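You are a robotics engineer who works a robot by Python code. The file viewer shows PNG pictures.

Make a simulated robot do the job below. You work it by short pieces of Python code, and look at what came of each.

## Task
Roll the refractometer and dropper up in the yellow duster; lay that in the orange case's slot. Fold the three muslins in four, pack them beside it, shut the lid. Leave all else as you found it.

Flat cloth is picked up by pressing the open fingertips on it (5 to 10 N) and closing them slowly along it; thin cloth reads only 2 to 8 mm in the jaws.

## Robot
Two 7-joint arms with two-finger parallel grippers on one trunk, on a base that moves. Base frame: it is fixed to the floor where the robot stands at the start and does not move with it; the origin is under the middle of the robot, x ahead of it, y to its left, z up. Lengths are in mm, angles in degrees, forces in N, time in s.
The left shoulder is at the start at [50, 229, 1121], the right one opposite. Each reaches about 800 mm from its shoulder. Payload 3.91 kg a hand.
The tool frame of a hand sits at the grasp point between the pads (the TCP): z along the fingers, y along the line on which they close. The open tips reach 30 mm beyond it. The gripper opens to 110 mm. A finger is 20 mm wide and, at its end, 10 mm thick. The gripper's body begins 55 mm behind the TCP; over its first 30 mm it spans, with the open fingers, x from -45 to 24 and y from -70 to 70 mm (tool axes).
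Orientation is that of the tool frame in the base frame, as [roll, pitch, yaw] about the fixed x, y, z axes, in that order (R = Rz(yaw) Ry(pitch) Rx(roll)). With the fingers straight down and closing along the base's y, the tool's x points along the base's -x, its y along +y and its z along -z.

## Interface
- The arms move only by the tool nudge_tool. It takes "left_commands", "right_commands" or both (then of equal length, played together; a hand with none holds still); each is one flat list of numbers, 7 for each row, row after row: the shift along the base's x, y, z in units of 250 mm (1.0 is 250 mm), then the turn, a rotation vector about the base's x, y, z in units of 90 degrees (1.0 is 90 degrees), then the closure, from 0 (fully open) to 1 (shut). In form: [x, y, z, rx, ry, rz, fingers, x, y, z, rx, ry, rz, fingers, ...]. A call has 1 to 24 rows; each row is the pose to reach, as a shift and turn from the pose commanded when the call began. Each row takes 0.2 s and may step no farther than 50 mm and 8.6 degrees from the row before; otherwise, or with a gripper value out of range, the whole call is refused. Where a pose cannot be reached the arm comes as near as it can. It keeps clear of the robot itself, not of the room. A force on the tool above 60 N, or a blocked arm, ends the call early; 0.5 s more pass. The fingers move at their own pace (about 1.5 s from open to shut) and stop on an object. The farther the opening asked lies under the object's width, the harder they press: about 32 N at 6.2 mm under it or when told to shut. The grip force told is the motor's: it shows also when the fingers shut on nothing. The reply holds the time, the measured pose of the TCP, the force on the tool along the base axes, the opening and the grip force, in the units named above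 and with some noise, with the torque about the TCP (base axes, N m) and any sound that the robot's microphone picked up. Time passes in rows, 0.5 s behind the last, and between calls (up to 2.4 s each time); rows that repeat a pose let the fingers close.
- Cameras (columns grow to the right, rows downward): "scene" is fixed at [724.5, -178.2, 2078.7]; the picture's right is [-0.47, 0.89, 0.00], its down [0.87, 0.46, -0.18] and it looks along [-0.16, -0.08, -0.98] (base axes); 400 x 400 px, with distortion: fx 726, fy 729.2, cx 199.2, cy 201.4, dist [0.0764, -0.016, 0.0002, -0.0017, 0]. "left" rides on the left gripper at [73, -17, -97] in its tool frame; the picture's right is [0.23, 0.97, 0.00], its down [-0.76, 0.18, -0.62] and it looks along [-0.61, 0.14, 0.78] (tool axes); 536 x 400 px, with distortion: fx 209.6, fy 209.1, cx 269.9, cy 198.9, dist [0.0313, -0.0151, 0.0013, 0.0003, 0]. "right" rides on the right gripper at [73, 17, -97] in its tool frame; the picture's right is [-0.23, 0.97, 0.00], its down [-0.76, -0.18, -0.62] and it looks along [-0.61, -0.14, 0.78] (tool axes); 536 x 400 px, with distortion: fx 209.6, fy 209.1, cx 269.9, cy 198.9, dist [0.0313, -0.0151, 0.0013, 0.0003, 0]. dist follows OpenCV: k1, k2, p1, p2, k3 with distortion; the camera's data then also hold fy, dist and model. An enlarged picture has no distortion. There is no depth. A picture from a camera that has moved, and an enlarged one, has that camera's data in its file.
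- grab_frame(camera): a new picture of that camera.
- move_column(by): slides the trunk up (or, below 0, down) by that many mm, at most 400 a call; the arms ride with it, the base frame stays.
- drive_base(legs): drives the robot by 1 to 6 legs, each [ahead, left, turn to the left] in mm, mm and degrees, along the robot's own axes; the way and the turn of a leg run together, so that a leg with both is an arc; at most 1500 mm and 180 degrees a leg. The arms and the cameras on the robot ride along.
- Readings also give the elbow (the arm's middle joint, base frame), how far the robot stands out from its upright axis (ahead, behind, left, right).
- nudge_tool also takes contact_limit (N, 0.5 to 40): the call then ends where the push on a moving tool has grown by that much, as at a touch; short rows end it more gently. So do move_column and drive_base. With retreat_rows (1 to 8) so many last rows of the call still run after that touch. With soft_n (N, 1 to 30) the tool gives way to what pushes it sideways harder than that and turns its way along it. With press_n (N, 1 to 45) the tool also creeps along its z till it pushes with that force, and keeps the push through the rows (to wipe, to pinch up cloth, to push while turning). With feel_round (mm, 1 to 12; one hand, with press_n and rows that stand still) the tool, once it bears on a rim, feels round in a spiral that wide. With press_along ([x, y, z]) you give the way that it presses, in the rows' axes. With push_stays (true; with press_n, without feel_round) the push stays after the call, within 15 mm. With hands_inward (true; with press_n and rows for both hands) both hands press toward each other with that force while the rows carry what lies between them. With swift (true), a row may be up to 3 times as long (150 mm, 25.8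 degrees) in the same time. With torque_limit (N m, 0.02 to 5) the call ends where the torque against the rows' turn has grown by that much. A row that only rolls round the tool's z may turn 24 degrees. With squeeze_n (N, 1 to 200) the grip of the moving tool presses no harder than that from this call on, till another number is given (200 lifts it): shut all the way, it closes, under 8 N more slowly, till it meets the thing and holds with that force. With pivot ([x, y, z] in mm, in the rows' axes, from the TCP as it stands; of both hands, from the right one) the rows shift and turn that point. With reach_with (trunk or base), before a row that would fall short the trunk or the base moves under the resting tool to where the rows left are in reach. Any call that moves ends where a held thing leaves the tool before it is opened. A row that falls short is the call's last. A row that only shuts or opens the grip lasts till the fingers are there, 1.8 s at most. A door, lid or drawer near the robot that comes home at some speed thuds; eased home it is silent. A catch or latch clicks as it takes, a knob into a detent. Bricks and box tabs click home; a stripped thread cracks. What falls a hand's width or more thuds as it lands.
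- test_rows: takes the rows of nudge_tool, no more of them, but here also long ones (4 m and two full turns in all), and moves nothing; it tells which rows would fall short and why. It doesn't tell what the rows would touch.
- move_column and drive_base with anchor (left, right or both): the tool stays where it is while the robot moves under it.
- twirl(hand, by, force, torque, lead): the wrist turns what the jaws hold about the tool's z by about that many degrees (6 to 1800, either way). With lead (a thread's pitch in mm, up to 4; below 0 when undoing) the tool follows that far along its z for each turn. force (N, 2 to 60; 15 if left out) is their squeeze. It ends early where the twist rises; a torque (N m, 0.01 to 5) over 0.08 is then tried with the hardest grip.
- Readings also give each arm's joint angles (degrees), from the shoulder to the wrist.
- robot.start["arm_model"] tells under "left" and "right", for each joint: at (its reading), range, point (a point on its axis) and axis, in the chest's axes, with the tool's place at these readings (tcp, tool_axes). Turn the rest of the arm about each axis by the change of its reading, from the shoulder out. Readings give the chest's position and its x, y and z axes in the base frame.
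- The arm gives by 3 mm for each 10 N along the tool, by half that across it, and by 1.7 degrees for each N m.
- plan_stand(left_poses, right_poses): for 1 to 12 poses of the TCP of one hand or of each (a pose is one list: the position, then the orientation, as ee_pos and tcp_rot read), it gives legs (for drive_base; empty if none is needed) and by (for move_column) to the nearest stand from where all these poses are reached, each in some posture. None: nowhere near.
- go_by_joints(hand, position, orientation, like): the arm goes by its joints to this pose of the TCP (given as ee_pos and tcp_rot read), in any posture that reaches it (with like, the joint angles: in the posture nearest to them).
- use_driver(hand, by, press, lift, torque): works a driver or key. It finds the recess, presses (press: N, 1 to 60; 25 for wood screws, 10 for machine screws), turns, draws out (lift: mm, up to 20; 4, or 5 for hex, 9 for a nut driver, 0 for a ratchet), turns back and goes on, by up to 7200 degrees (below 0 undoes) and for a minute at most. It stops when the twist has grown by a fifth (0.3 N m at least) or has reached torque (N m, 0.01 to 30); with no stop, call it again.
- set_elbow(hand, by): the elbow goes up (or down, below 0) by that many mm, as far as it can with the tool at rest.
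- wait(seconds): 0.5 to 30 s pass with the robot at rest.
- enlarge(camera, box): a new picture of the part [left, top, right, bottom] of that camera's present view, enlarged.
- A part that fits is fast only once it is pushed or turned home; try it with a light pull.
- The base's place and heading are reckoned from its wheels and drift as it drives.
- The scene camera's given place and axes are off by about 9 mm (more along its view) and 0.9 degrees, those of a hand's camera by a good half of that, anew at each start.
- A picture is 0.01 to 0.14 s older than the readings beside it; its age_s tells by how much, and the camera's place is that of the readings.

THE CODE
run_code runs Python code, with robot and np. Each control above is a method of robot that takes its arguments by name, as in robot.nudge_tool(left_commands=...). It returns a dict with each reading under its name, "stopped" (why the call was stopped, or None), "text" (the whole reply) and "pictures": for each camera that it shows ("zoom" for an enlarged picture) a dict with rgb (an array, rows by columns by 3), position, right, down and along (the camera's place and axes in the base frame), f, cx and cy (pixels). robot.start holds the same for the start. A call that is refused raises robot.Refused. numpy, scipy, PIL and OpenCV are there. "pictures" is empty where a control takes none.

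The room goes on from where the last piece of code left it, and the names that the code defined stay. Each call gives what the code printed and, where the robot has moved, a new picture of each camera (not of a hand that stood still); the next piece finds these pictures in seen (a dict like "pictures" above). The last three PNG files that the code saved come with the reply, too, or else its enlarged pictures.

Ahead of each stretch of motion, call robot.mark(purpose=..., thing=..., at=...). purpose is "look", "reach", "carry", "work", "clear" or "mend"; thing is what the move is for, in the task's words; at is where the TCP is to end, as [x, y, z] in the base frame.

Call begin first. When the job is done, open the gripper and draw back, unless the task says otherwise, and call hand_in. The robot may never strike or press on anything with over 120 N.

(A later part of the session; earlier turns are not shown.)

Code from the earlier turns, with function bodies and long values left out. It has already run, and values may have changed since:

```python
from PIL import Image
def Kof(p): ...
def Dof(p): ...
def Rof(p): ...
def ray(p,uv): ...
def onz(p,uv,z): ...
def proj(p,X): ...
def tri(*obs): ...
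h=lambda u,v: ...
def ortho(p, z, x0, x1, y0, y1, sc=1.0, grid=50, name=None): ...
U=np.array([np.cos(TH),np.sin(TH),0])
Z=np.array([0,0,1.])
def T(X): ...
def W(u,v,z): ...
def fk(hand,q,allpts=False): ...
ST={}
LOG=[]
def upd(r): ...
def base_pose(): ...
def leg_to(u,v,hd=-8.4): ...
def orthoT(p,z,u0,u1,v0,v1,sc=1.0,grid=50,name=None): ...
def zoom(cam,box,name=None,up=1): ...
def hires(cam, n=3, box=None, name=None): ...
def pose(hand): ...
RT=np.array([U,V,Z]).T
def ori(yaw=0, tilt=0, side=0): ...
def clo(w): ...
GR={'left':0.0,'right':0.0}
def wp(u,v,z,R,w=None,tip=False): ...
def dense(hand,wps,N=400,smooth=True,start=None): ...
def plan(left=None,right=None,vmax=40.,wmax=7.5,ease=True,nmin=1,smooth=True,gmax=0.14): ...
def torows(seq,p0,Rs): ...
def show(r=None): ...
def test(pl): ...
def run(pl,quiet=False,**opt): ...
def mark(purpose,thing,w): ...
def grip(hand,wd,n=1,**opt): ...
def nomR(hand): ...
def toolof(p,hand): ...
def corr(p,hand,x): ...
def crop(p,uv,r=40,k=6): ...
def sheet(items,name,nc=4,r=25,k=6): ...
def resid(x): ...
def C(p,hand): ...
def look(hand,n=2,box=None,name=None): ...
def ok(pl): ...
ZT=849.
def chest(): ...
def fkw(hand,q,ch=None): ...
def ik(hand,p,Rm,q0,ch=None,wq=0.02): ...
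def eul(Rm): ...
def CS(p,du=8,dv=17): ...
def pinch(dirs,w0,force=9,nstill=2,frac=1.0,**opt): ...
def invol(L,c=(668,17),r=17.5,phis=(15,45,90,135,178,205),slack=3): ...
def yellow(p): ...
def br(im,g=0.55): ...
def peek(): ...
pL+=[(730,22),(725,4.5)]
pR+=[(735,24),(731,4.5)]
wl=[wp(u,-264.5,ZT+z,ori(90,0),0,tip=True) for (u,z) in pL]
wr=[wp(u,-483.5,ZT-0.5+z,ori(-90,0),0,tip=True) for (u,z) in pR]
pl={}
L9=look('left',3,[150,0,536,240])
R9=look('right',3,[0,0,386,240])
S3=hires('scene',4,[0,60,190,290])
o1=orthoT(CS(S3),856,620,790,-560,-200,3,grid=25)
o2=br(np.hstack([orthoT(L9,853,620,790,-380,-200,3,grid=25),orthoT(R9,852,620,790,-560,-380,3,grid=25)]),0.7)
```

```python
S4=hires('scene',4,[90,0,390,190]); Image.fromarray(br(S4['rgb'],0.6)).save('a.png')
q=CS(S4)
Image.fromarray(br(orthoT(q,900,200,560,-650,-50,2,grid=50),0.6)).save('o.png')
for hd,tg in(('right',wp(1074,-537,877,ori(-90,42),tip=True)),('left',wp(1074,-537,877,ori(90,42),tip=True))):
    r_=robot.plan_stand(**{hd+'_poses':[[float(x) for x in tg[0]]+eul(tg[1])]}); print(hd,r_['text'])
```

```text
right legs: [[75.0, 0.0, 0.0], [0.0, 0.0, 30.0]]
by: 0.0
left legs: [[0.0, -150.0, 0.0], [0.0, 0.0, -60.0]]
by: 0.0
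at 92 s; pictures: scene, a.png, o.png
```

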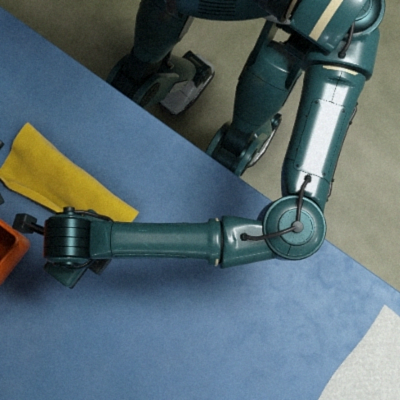

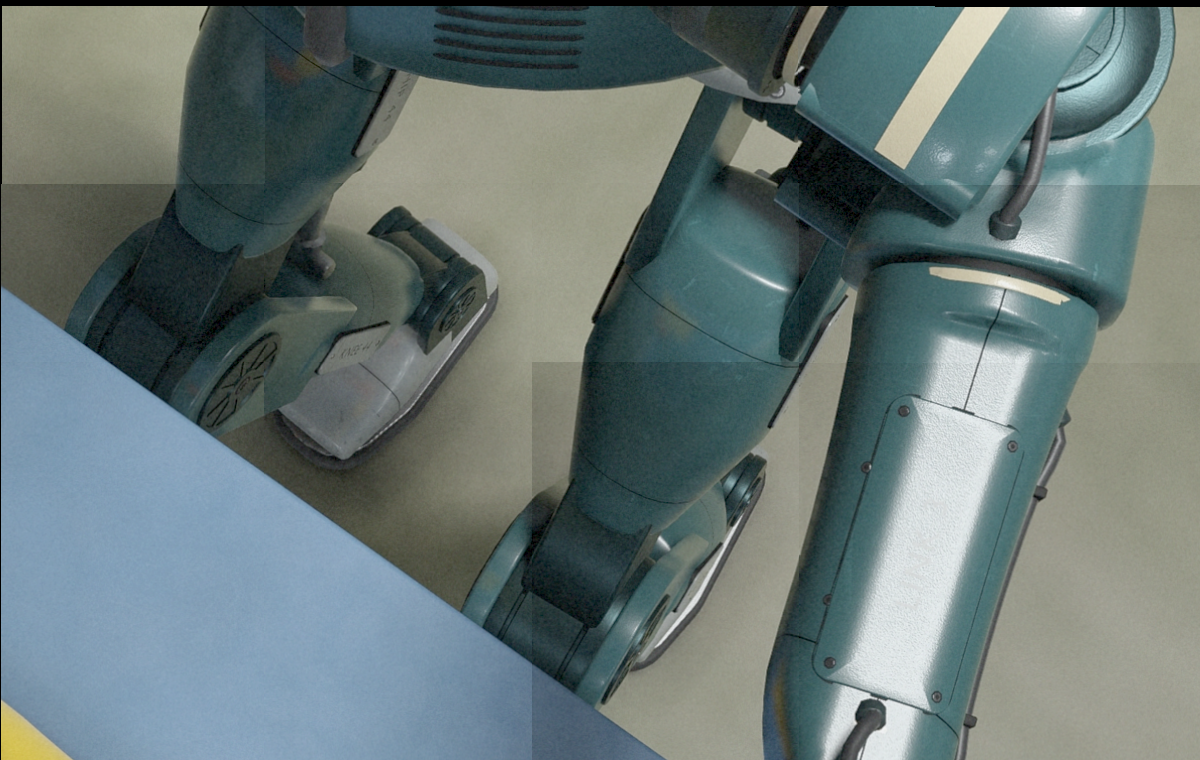

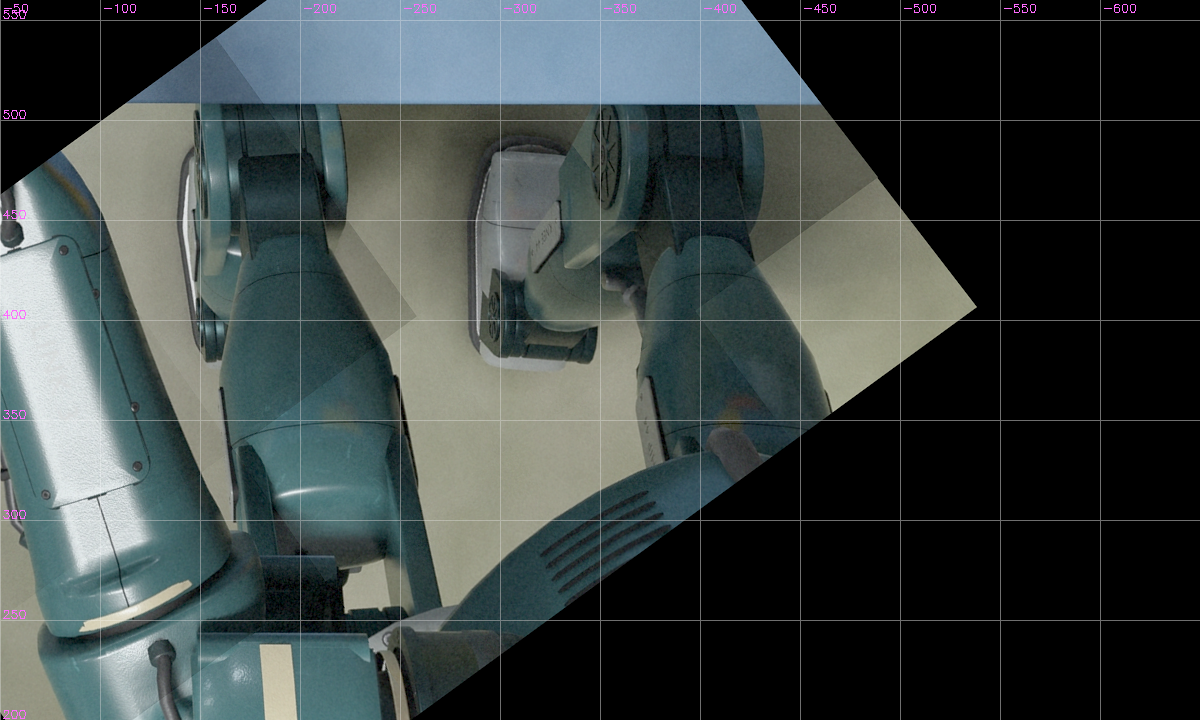

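```python
wl=[wp(735,-205,975,ori(90),20),wp(705,-150,1000,ori(90),26),wp(690,-120,1010,ori(90),28)]
wr=[wp(725,-440,ZT+68,ori(-90,-3),45,tip=True),wp(685,-384,ZT+58,ori(-90,-8),66,tip=True),wp(677,-377,ZT+30,ori(-90,-8),68,tip=True)]
mark('reach','rolled duster',wp(675,-377,856,ori(-90,-8),tip=True))
r=run(ok(plan(left=wl,right=wr,vmax=30)))
R9=look('right',2,None,'R9.png'); orthoT(R9,862,600,780,-540,-270,4,grid=20,name='o.png');
```

```text
L tcp [ 690.6 -119.5 1010. ] tip [ 690.5 -119.5  980. ] z [-0.0, 0.0, -1.0] y [-1.0, 0.0, 0.0] F [-0.2 -0.3  0.1] w 29.1 gf 0.1 q [91, 51, -77, 100, -87, 104, -42] elb [ 483.6   85.6 1129. ]
R tcp [ 681.1 -376.3  908.8] tip [ 676.7 -376.4  879.1] z [-0.15, -0.0, -0.99] y [0.99, -0.0, -0.15] F [-0.4  0.1  0.6] w 68.7 gf 0.2 q [84, 13, -87, 81, -88, 94, -21] elb [ 582.1 -649.  1093.1]
t 94.1 chest [ 225.3 -372.9 1121.7] stopped None
left joints allow a turn about the tool's z of: [130.0, -210.0]
right joints allow a turn about the tool's z of: [190.0, -150.0]
at 94 s; pictures: scene, right, left, R9.png, o.png
```

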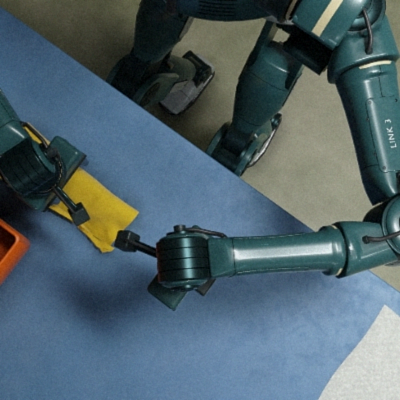

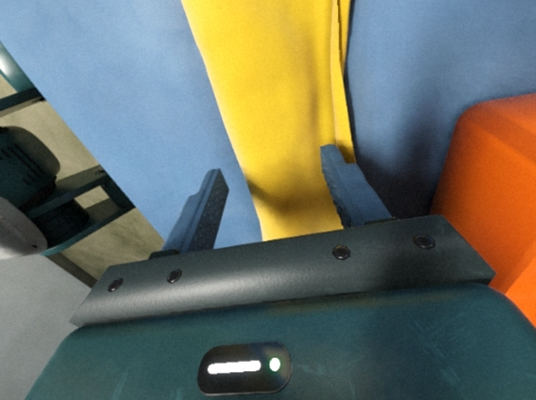

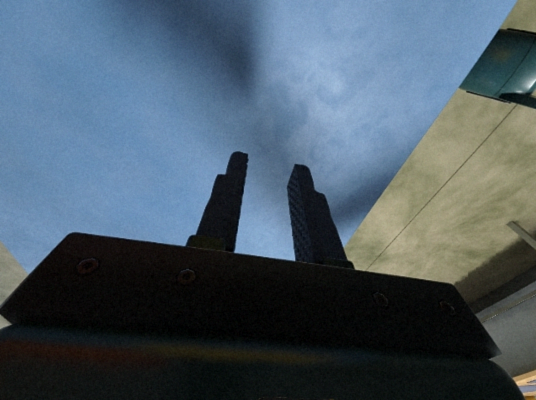

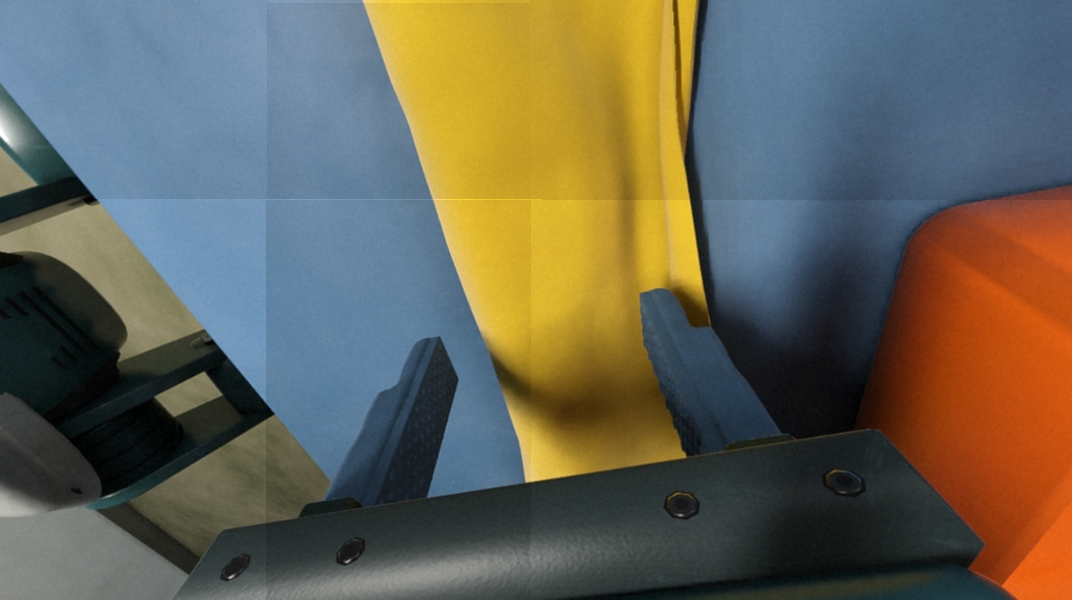

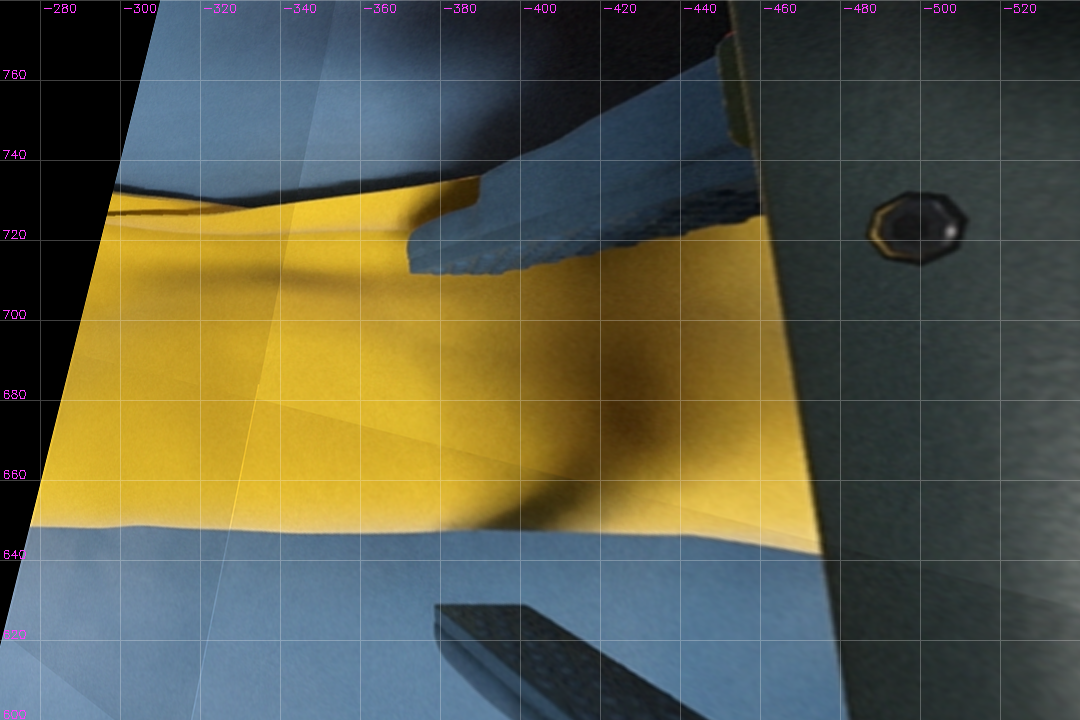

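```python
w=wp(679,-377,857.2,ori(-90,-8),68,tip=True)
pl=plan(right=[w],vmax=10)
for k,wd in enumerate((60,50,38,0,0,0)):
    f=min(1,(k+1)/3); pl['right'].append((w[0]-U*6*f-Z*1.8*f,w[1],clo(wd)))
r=run(ok(pl),squeeze_n=12)
R9=look('right',2,None,'R9.png')
```

```text
L tcp [ 690.5 -119.7 1010. ] tip [ 690.4 -119.7  980. ] z [-0.0, 0.0, -1.0] y [-1.0, 0.0, 0.0] F [-0.3 -0.3  0.1] w 29.1 gf 0.1 q [91, 51, -77, 99, -87, 104, -41] elb [ 483.6   85.6 1129. ]
R tcp [ 678.2 -377.9  886.8] tip [ 674.3 -377.8  857. ] z [-0.13, 0.0, -0.99] y [0.99, -0.0, -0.13] F [0.  0.6 3.4] w 42.6 gf 9.2 q [83, 13, -88, 83, -90, 92, -20] elb [ 579.5 -652.1 1083. ]
t 98.3 chest [ 225.1 -373.  1121.7] stopped None
left_mean force: [-0.2, -0.29, 0.06]
right_mean force: [0.27, 0.04, 2.21]
right joints allow a turn about the tool's z of: [190.0, -150.0]
at 99 s; pictures: scene, right, R9.png
```

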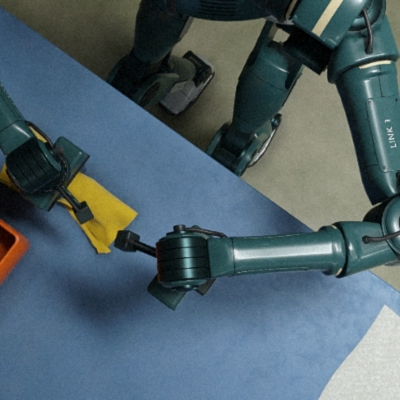

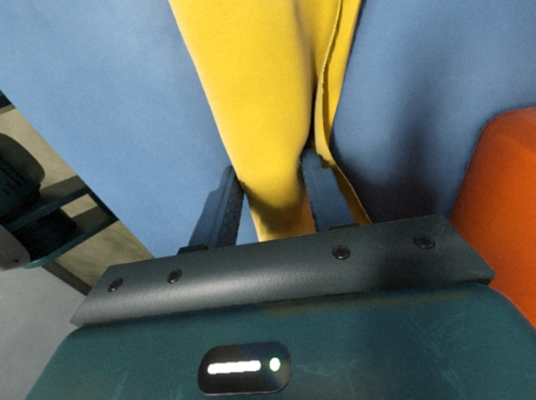

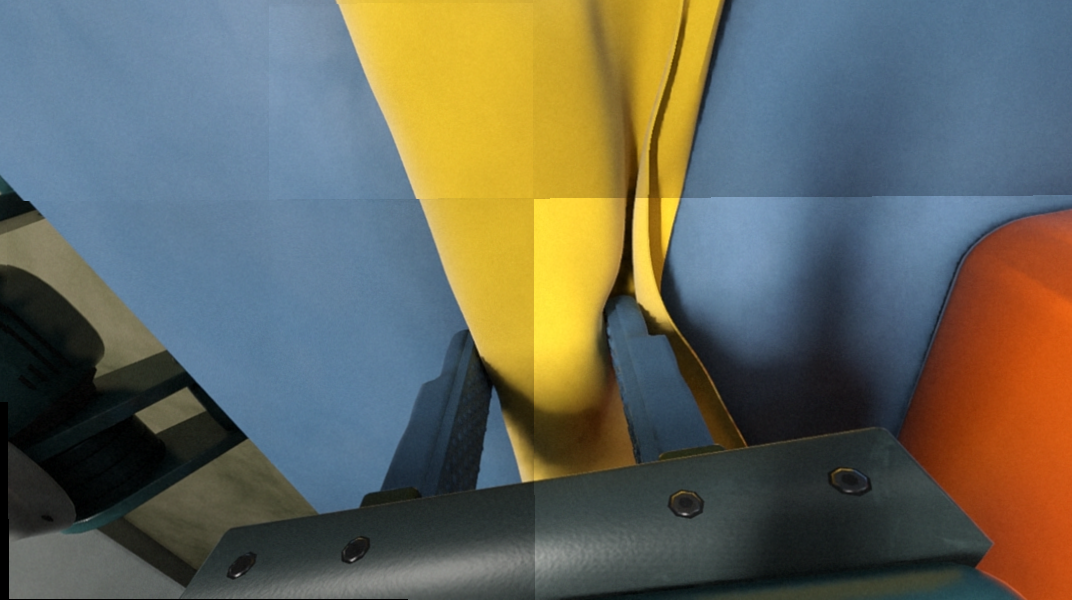

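```python
w=wp(676,-377,ZT+52,ori(-90,-8),0,tip=True)
mark('carry','rolled duster',wp(1040,-537,860,ori(-90,15),tip=True))
r=run(ok(plan(right=[w],vmax=14)))
R9=look('right',2,None,'R9.png'); S3=hires('scene',4,[0,90,190,290],'S3.png')
print(ST['right_ft_torque'])
```

```text
L tcp [ 690.7 -119.5 1010. ] tip [ 690.6 -119.4  980. ] z [-0.0, 0.0, -1.0] y [-1.0, 0.0, 0.0] F [-0.2 -0.1  0. ] w 29.1 gf 0.0 q [91, 51, -77, 99, -87, 104, -41] elb [ 483.8   85.8 1130.1]
R tcp [ 678.6 -376.7  922.6] tip [ 674.3 -376.6  892.9] z [-0.14, 0.0, -0.99] y [0.99, 0.0, -0.14] F [-0.4  0.   0.2] w 30.3 gf 0.1 q [86, 13, -86, 82, -87, 95, -20] elb [ 582.3 -650.9 1100. ]
t 99.6 chest [ 225.3 -372.8 1121.7] stopped stopped in row 5 (right hand): the held thing left the tool; the commanded pose is now the measured one
right joints allow a turn about the tool's z of: [190.0, -150.0]
stopped in row 5 (right hand): the held thing left the tool; the commanded pose is now the measured one
[-0.03, -0.05, 0.01]
at 101 s; pictures: scene, right, R9.png, S3.png
```

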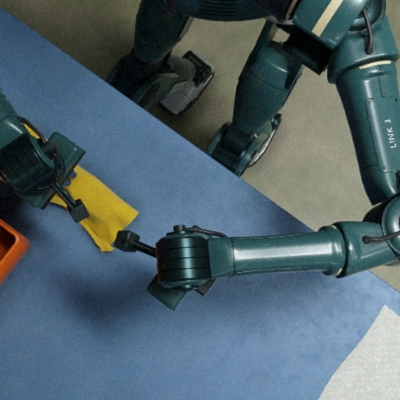

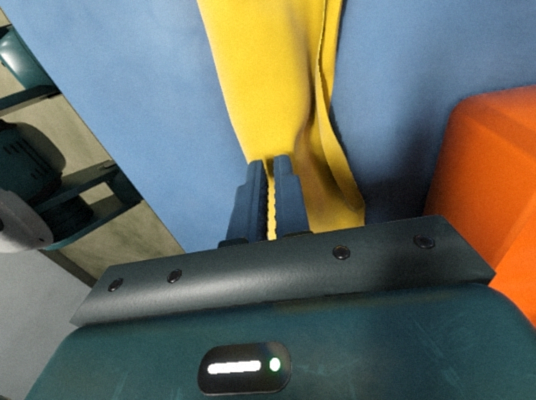

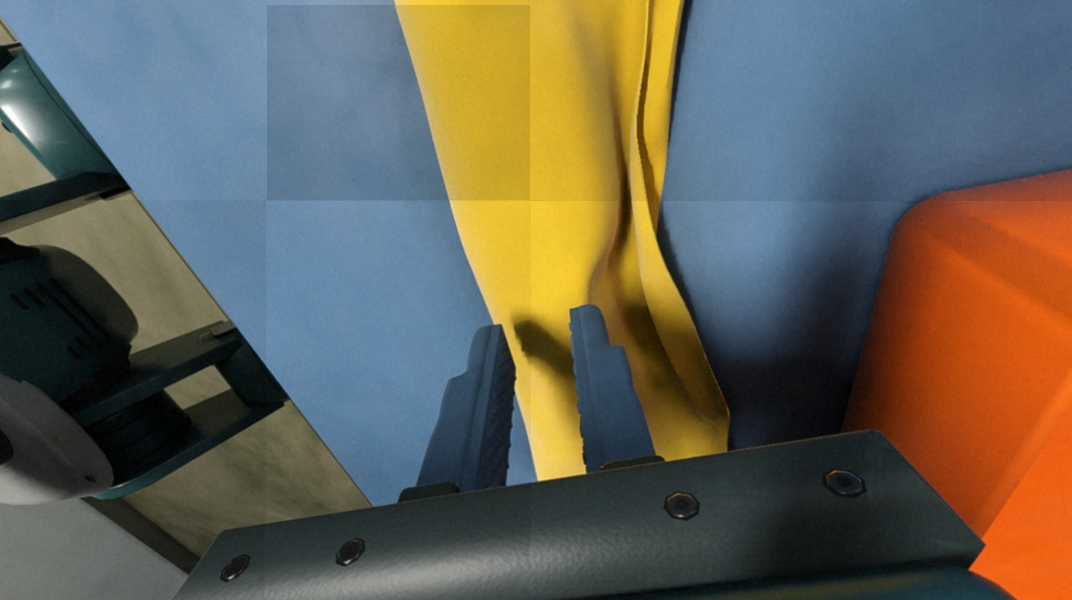

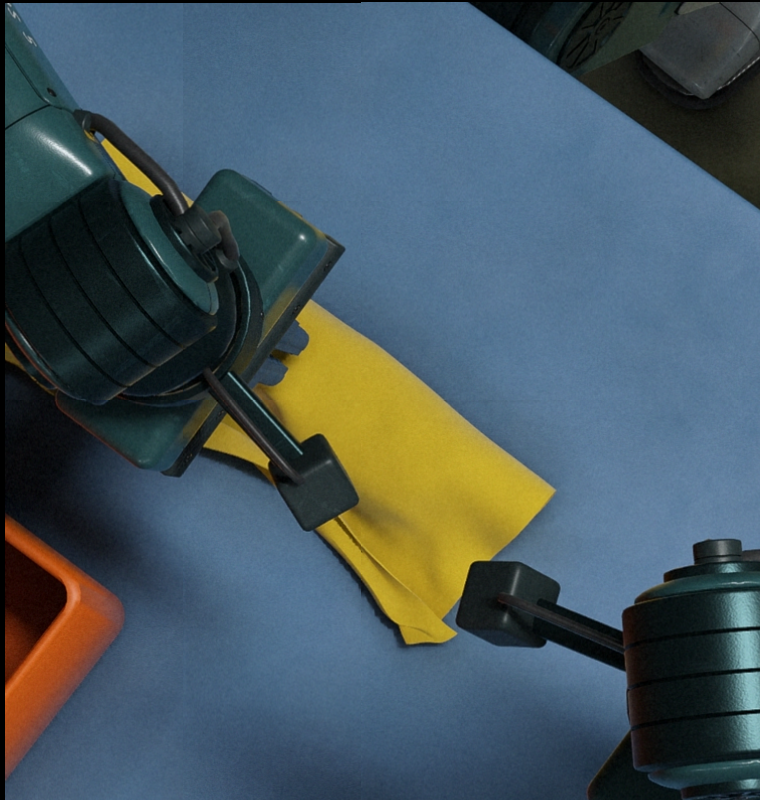

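```python
upd(robot.grab_frame(camera='scene')) if False else None
R9=look('right',3,[100,0,450,250]); S3=hires('scene',4,[0,60,190,290])
o1=orthoT(CS(S3),858,620,770,-520,-220,4,grid=20)
o2=br(orthoT(R9,858,620,770,-520,-220,4,grid=20),0.8)
Image.fromarray(np.vstack([o1,o2])).save('o.png')
for r_ in LOG:
    if 27<r_['t']<32: print(r_['t'],T(r_['left_force']),np.round(np.array(r_['left_ft_torque'])@RT,3).tolist())
print(LOG[-1]['text'])
```

```text
28.2 [-0.2  0.1  0.3] [0.026, -0.037, 0.02]
30.7 [-0.1 -0.  -1.3] [-0.006, -0.031, 0.02]
31.5 [ 0.  -0.1  0.2] [0.008, 0.011, 0.0]
t: 99.6
left_ee_pos: [665.8, -219.1, 1010.0]
left_tcp_rot: [179.8, 0.1, -98.5]
left_force: [-0.2, -0.1, 0.0]
left_ft_torque: [0.03, -0.05, 0.02]
left_gripper_width: 29.1
left_finger_force: 0.0
left_joint angles: [90.9, 51.0, -77.0, 99.4, -87.0, 103.6, -41.4]
left_elbow: [491.1, 14.2, 1130.1]
right_ee_pos: [616.3, -471.8, 922.6]
right_tcp_rot: [-171.7, -0.2, 81.8]
right_force: [-0.4, 0.1, 0.2]
right_ft_torque: [-0.03, -0.05, 0.01]
right_gripper_width: 30.3
right_finger_force: 0.1
right_joint angles: [85.6, 13.0, -86.0, 82.5, -86.7, 95.1, -20.3]
right_elbow: [481.0, -729.0, 1100.0]
right joints allow a turn about the tool's z of: [190.0, -150.0]
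trunk travel left (down, up): [-342.0, 161.0]
robot x, y, heading: [169.2, -403.1, -7.8]
stands out: [530.0, 300.0, 520.0, 340.0]
chest position: [168.4, -401.7, 1121.7]
chest axes: [[0.9898, -0.1427, 0.0], [0.1427, 0.9898, -0.0001], [0.0, 0.0001, 1.0]]
stopped in row 5 (right hand): the held thing left the tool; the commanded pose is now the measured one
at 101 s; pictures: o.png
```

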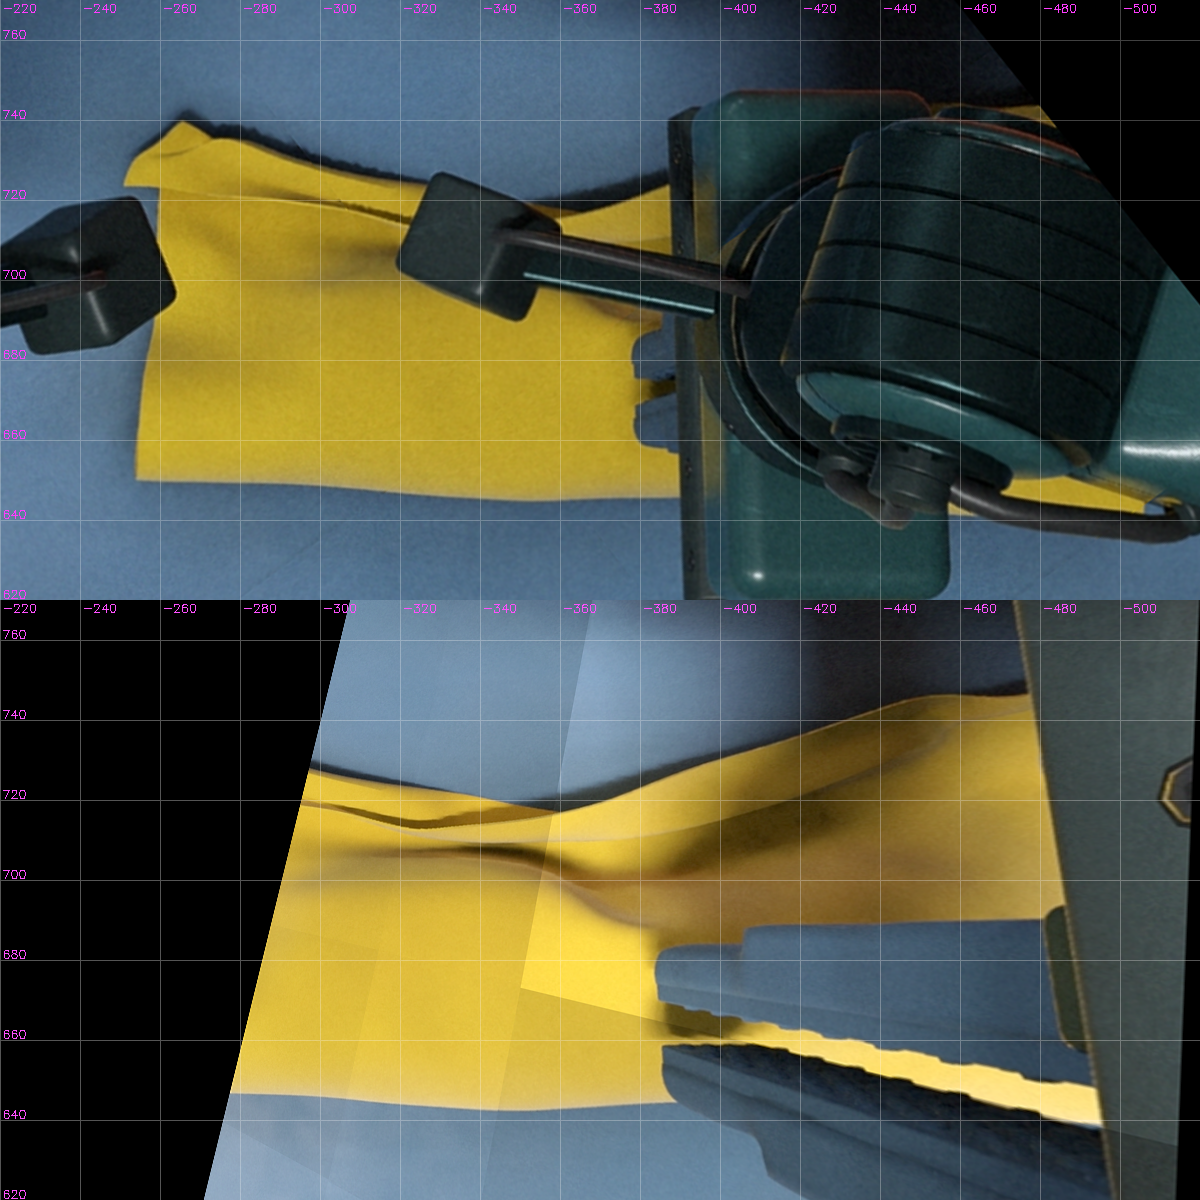

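```python
GR['right']=clo(8)
ws=[wp(700,-382,ZT+45,ori(-90,-3),22,tip=True),wp(716,-386,ZT+25,ori(-90,0),25,tip=True),wp(717,-386,850.5,ori(-90,0),25,tip=True)]
pl=plan(right=ws,vmax=16); p,Rm=ws[-1][:2]
pl['right']+=[(p-U*4,Rm,clo(17)),(p-U*8,Rm,clo(9)),(p-U*11,Rm,1.0),(p-U*11,Rm,1.0)]
mark('mend','yellow duster',p-U*11)
r=run(ok(pl),squeeze_n=200)
R9=look('right',3,[100,0,450,250],'R9.png')
```

```text
L tcp [ 690.7 -119.6 1010. ] tip [ 690.6 -119.5  980. ] z [-0.0, 0.0, -1.0] y [-1.0, 0.0, 0.0] F [-0.1 -0.2  0.2] w 29.1 gf 0.1 q [91, 51, -77, 99, -87, 104, -41] elb [ 483.7   85.4 1128.9]
R tcp [ 706.4 -386.1  880.7] tip [ 706.3 -386.1  850.7] z [-0.0, -0.0, -1.0] y [1.0, 0.0, -0.0] F [0.6 0.1 0. ] w 6.9 gf 12.8 q [83, 14, -90, 83, -96, 88, -22] elb [ 579.2 -657.3 1085.2]
t 103.4 chest [ 225.3 -372.9 1121.7] stopped None
right joints allow a turn about the tool's z of: [190.0, -150.0]
at 104 s; pictures: scene, right, R9.png
```

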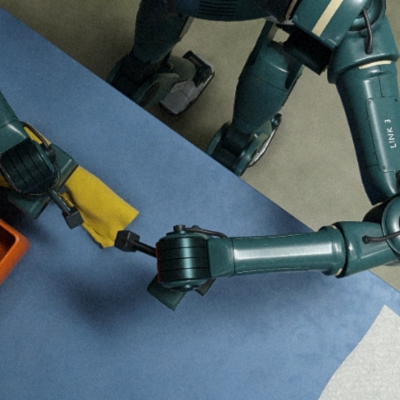

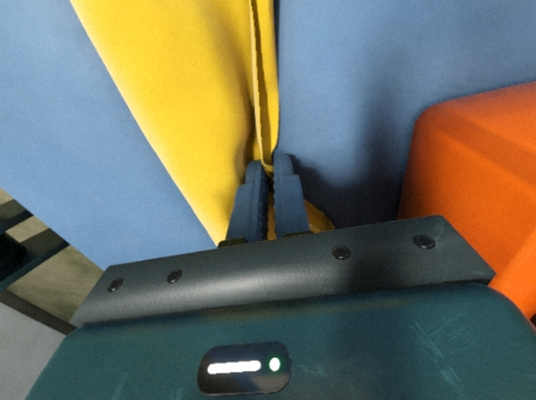

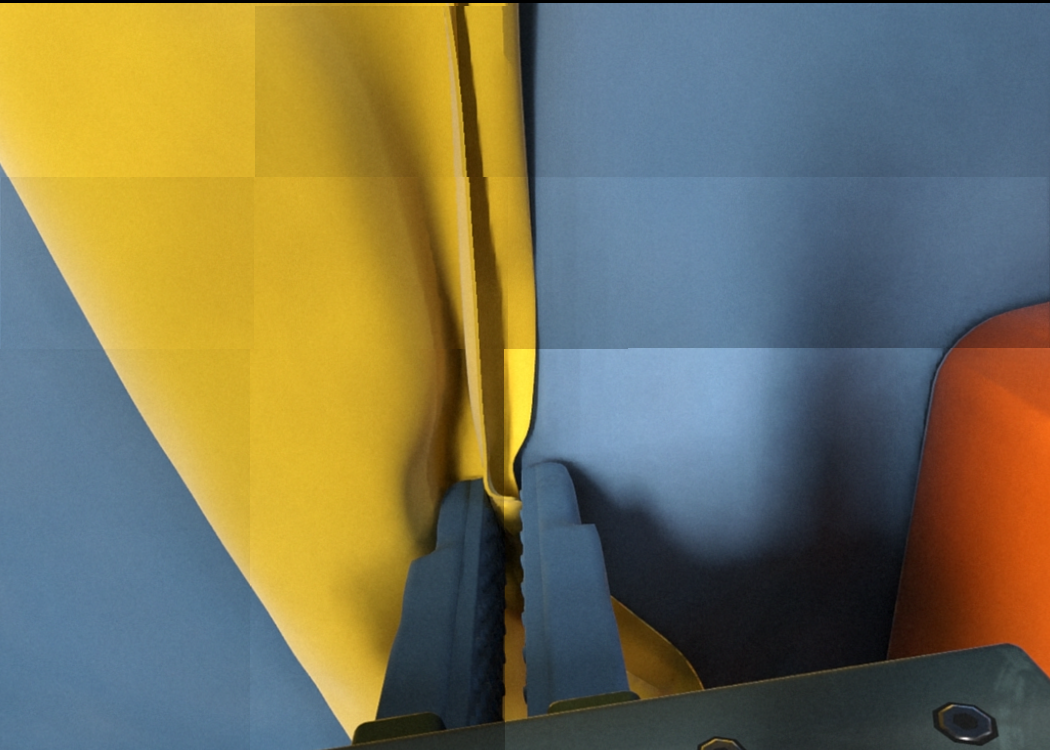

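```python
pts=[(712,22),(706,62),(665,98),(605,88),(558,45),(543,10)]
ws=[wp(u,-384,848+z,ori(-90,0),0,tip=True) for u,z in pts]
pl=plan(right=ws,vmax=24); pl['right']=[(*pose('right'),1.0)]+pl['right']
mark('mend','yellow duster',ws[-1])
r=run(ok(pl))
S3=hires('scene',4,[0,60,190,290]); R9=look('right',2,None,'R9.png')
orthoT(CS(S3),858,490,770,-540,-220,3.5,grid=20,name='o.png');
```

```text
L tcp [ 690.7 -119.6 1010. ] tip [ 690.6 -119.5  980. ] z [-0.0, 0.0, -1.0] y [-1.0, 0.0, 0.0] F [ 0.  -0.1  0.1] w 29.1 gf 0.2 q [91, 51, -77, 99, -87, 104, -41] elb [ 483.8   85.7 1130. ]
R tcp [ 542.5 -384.2  887.8] tip [ 542.6 -384.1  857.8] z [0.0, 0.0, -1.0] y [1.0, -0.01, 0.0] F [-0.4  0.1  0.1] w 6.9 gf 12.9 q [82, 19, -92, 119, -99, 90, 10] elb [ 573.  -683.5 1081. ]
t 107.1 chest [ 225.3 -372.9 1121.7] stopped None
right joints allow a turn about the tool's z of: [170.0, -180.0]
at 107 s; pictures: scene, right, R9.png, o.png
```

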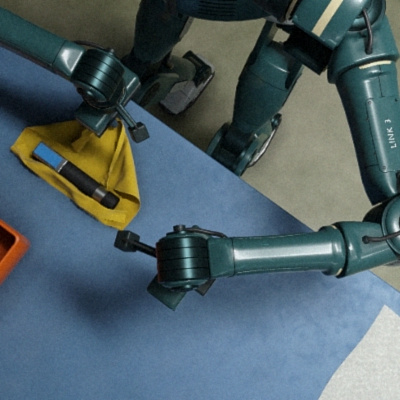

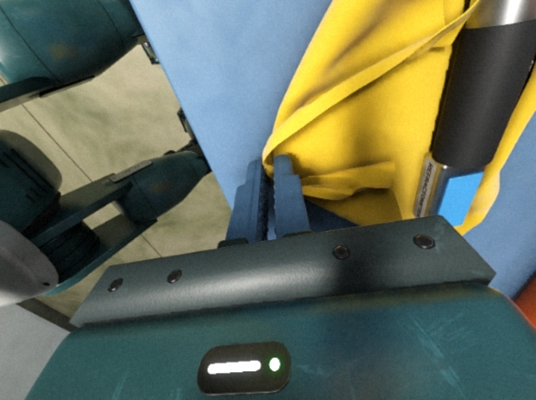

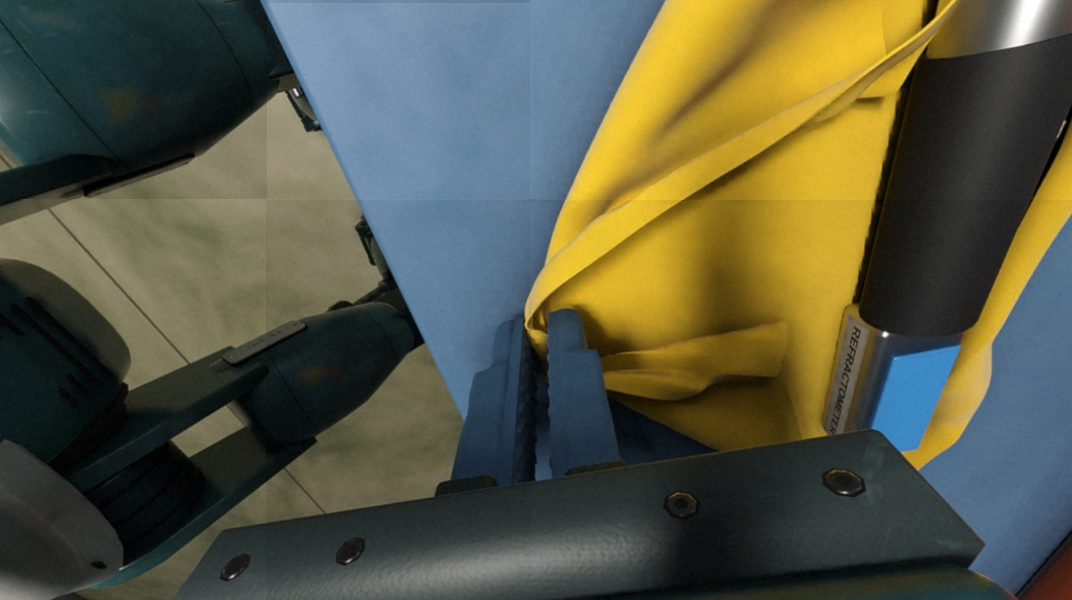

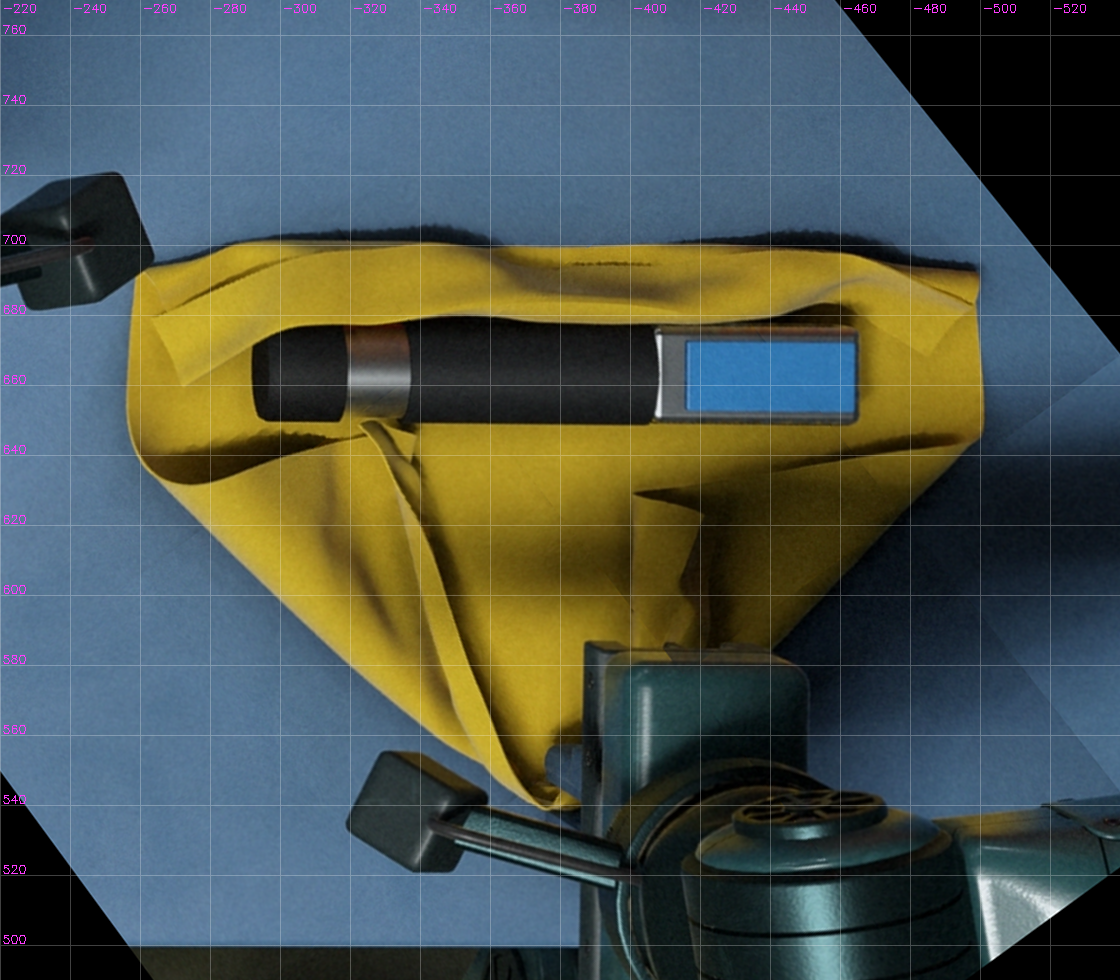

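```python
p,Rm=pose('right')
ws=[wp(545,-385,848+36,ori(-85),24,tip=True),wp(585,-402,848+48,ori(-35),30,tip=True),wp(611,-410,848+30,ori(0),32,tip=True)]
pl=plan(right=ws,vmax=24); pl['right']=[(p,Rm,clo(14)),(p,Rm,clo(20))]+[(a,b,min(c,clo(20))) for a,b,c in pl['right']]
mark('mend','yellow duster',wp(611,-410,851,ori(0),tip=True))
r=run(ok(pl))
R9=look('right',3,[60,0,480,250],'R9.png')
orthoT(R9,853,500,720,-520,-260,4,grid=20,name='o.png');
```

```text
L tcp [ 690.7 -119.6 1009.9] tip [ 690.6 -119.5  979.9] z [-0.0, 0.0, -1.0] y [-1.0, 0.0, 0.0] F [ 0.  -0.1  0.1] w 29.1 gf 0.0 q [91, 51, -77, 99, -87, 104, -41] elb [ 483.8   85.7 1130. ]
R tcp [ 611.4 -409.4  908. ] tip [ 611.4 -409.5  878. ] z [0.0, -0.01, -1.0] y [-0.0, 1.0, -0.01] F [-0.5  0.   0.1] w 31.8 gf 0.1 q [86, 24, -90, 109, -94, 90, -95] elb [ 568.2 -705.5 1100.1]
t 110.9 chest [ 225.3 -372.9 1121.7] stopped None
right joints allow a turn about the tool's z of: [270.0, -70.0]
at 111 s; pictures: scene, right, R9.png, o.png
```

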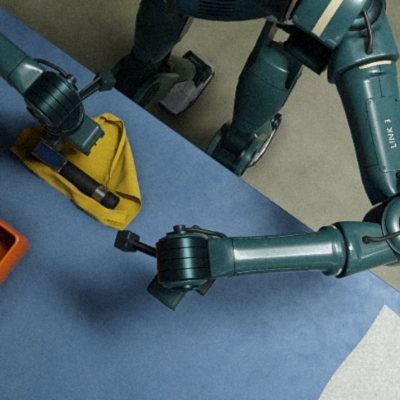

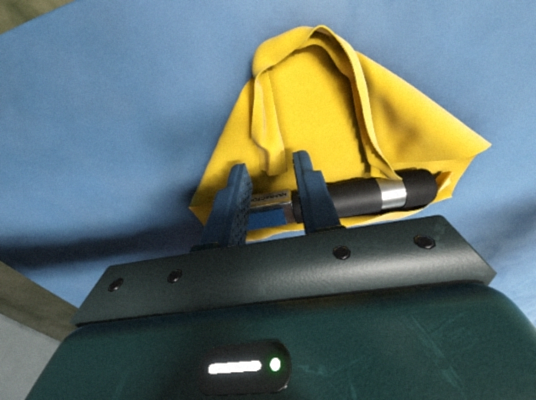

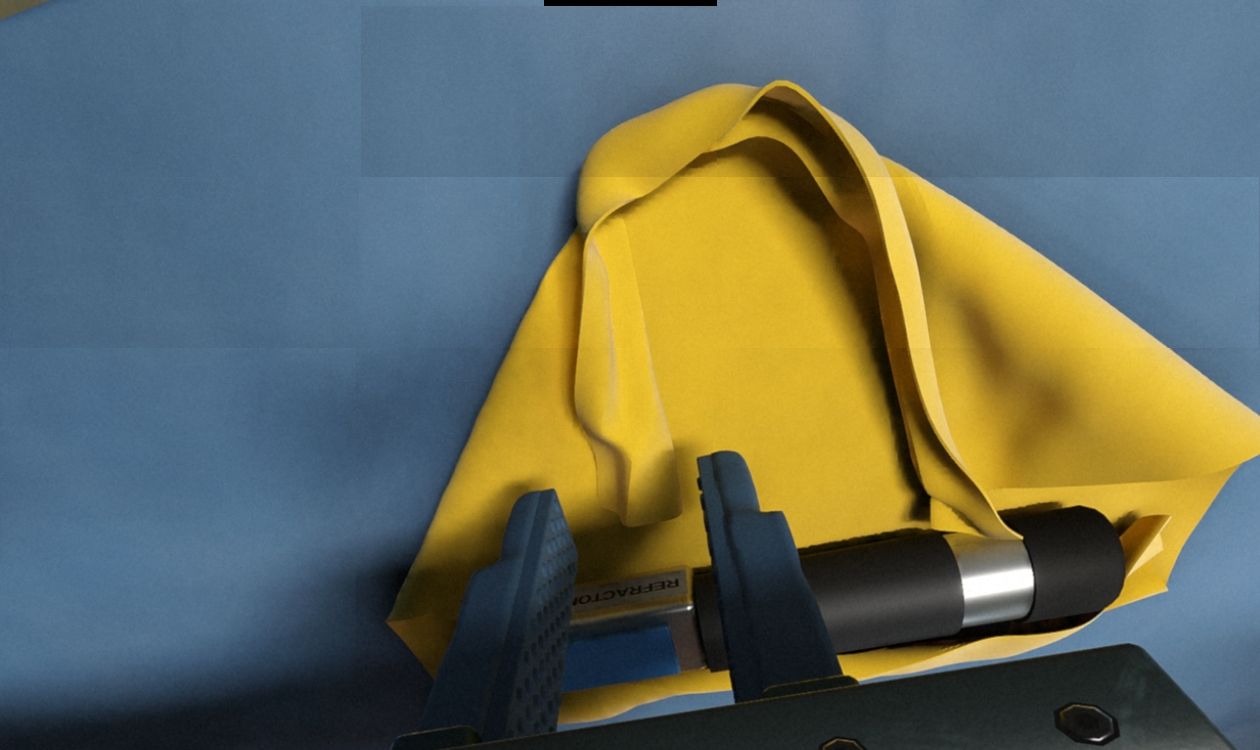

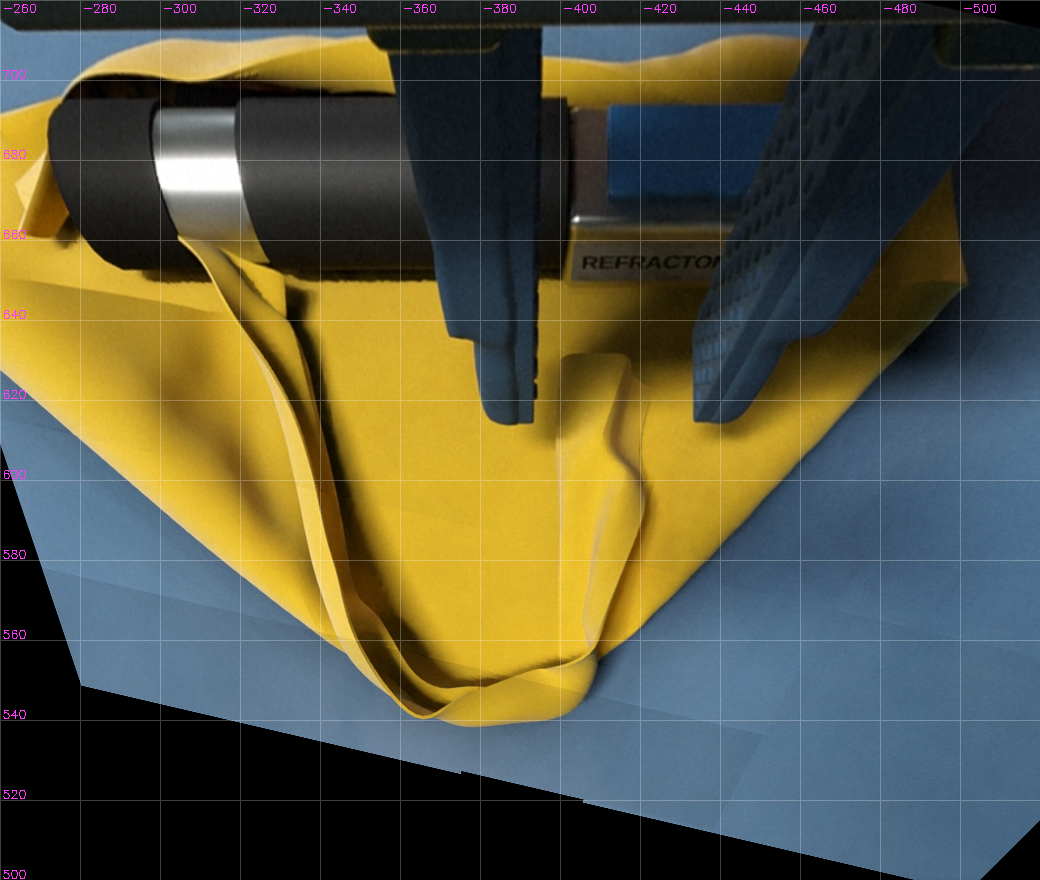

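```python
w=wp(616,-409,852,ori(0),32,tip=True); p,Rm=w[:2]
pl=plan(right=[w],vmax=12); pl['right']+=[(p,Rm,clo(22)),(p,Rm,clo(12)),(p,Rm,1.0)]
r=run(ok(pl),quiet=True); print(ST['right_gripper_width'],ST['right_finger_force'],T(ST['right_force']))
if ST['right_gripper_width']>0.8:
    wr=[wp(610,-415,848+30,ori(-10),0,tip=True),wp(575,-448,848+62,ori(-45),0,tip=True),wp(540,-475,848+40,ori(-80),0,tip=True),wp(526,-483,848+10,ori(-90),0,tip=True)]
    wl=[wp(680,-140,ZT+125,ori(80),28,tip=True),wp(660,-190,ZT+105,ori(55),28,tip=True),wp(640,-260,ZT+75,ori(30),28,tip=True),wp(630,-310,ZT+48,ori(20),28,tip=True)]
    mark('mend','yellow duster',wr[-1])
    r=run(ok(plan(left=wl,right=wr,vmax=28)))
    L9=look('left',3,[60,0,480,250],'L9.png'); orthoT(L9,858,490,720,-520,-240,4,grid=20,name='o.png')
```

```text
2.1 32.2 [-0.3  0.2  0.1]
L tcp [ 630.2 -310.1  926.4] tip [ 630.1 -310.1  896.4] z [-0.0, -0.0, -1.0] y [-0.34, 0.94, -0.0] F [ 0.1 -0.2  0. ] w 29.1 gf 0.0 q [84, 27, -84, 108, -94, 95, -80] elb [ 557.6  -18.6 1091.1]
R tcp [ 525.4 -483.1  888. ] tip [ 525.3 -483.1  858. ] z [-0.0, 0.0, -1.0] y [1.0, -0.0, -0.0] F [0.2 0.6 0.1] w 2.1 gf 32.3 q [82, 40, -92, 133, -98, 89, 4] elb [ 525.  -783.6 1085. ]
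t 116.9 chest [ 225.3 -372.7 1118.8] stopped None
left joints allow a turn about the tool's z of: [90.0, -250.0]
right joints allow a turn about the tool's z of: [170.0, -170.0]
at 117 s; pictures: scene, right, left, L9.png, o.png
```

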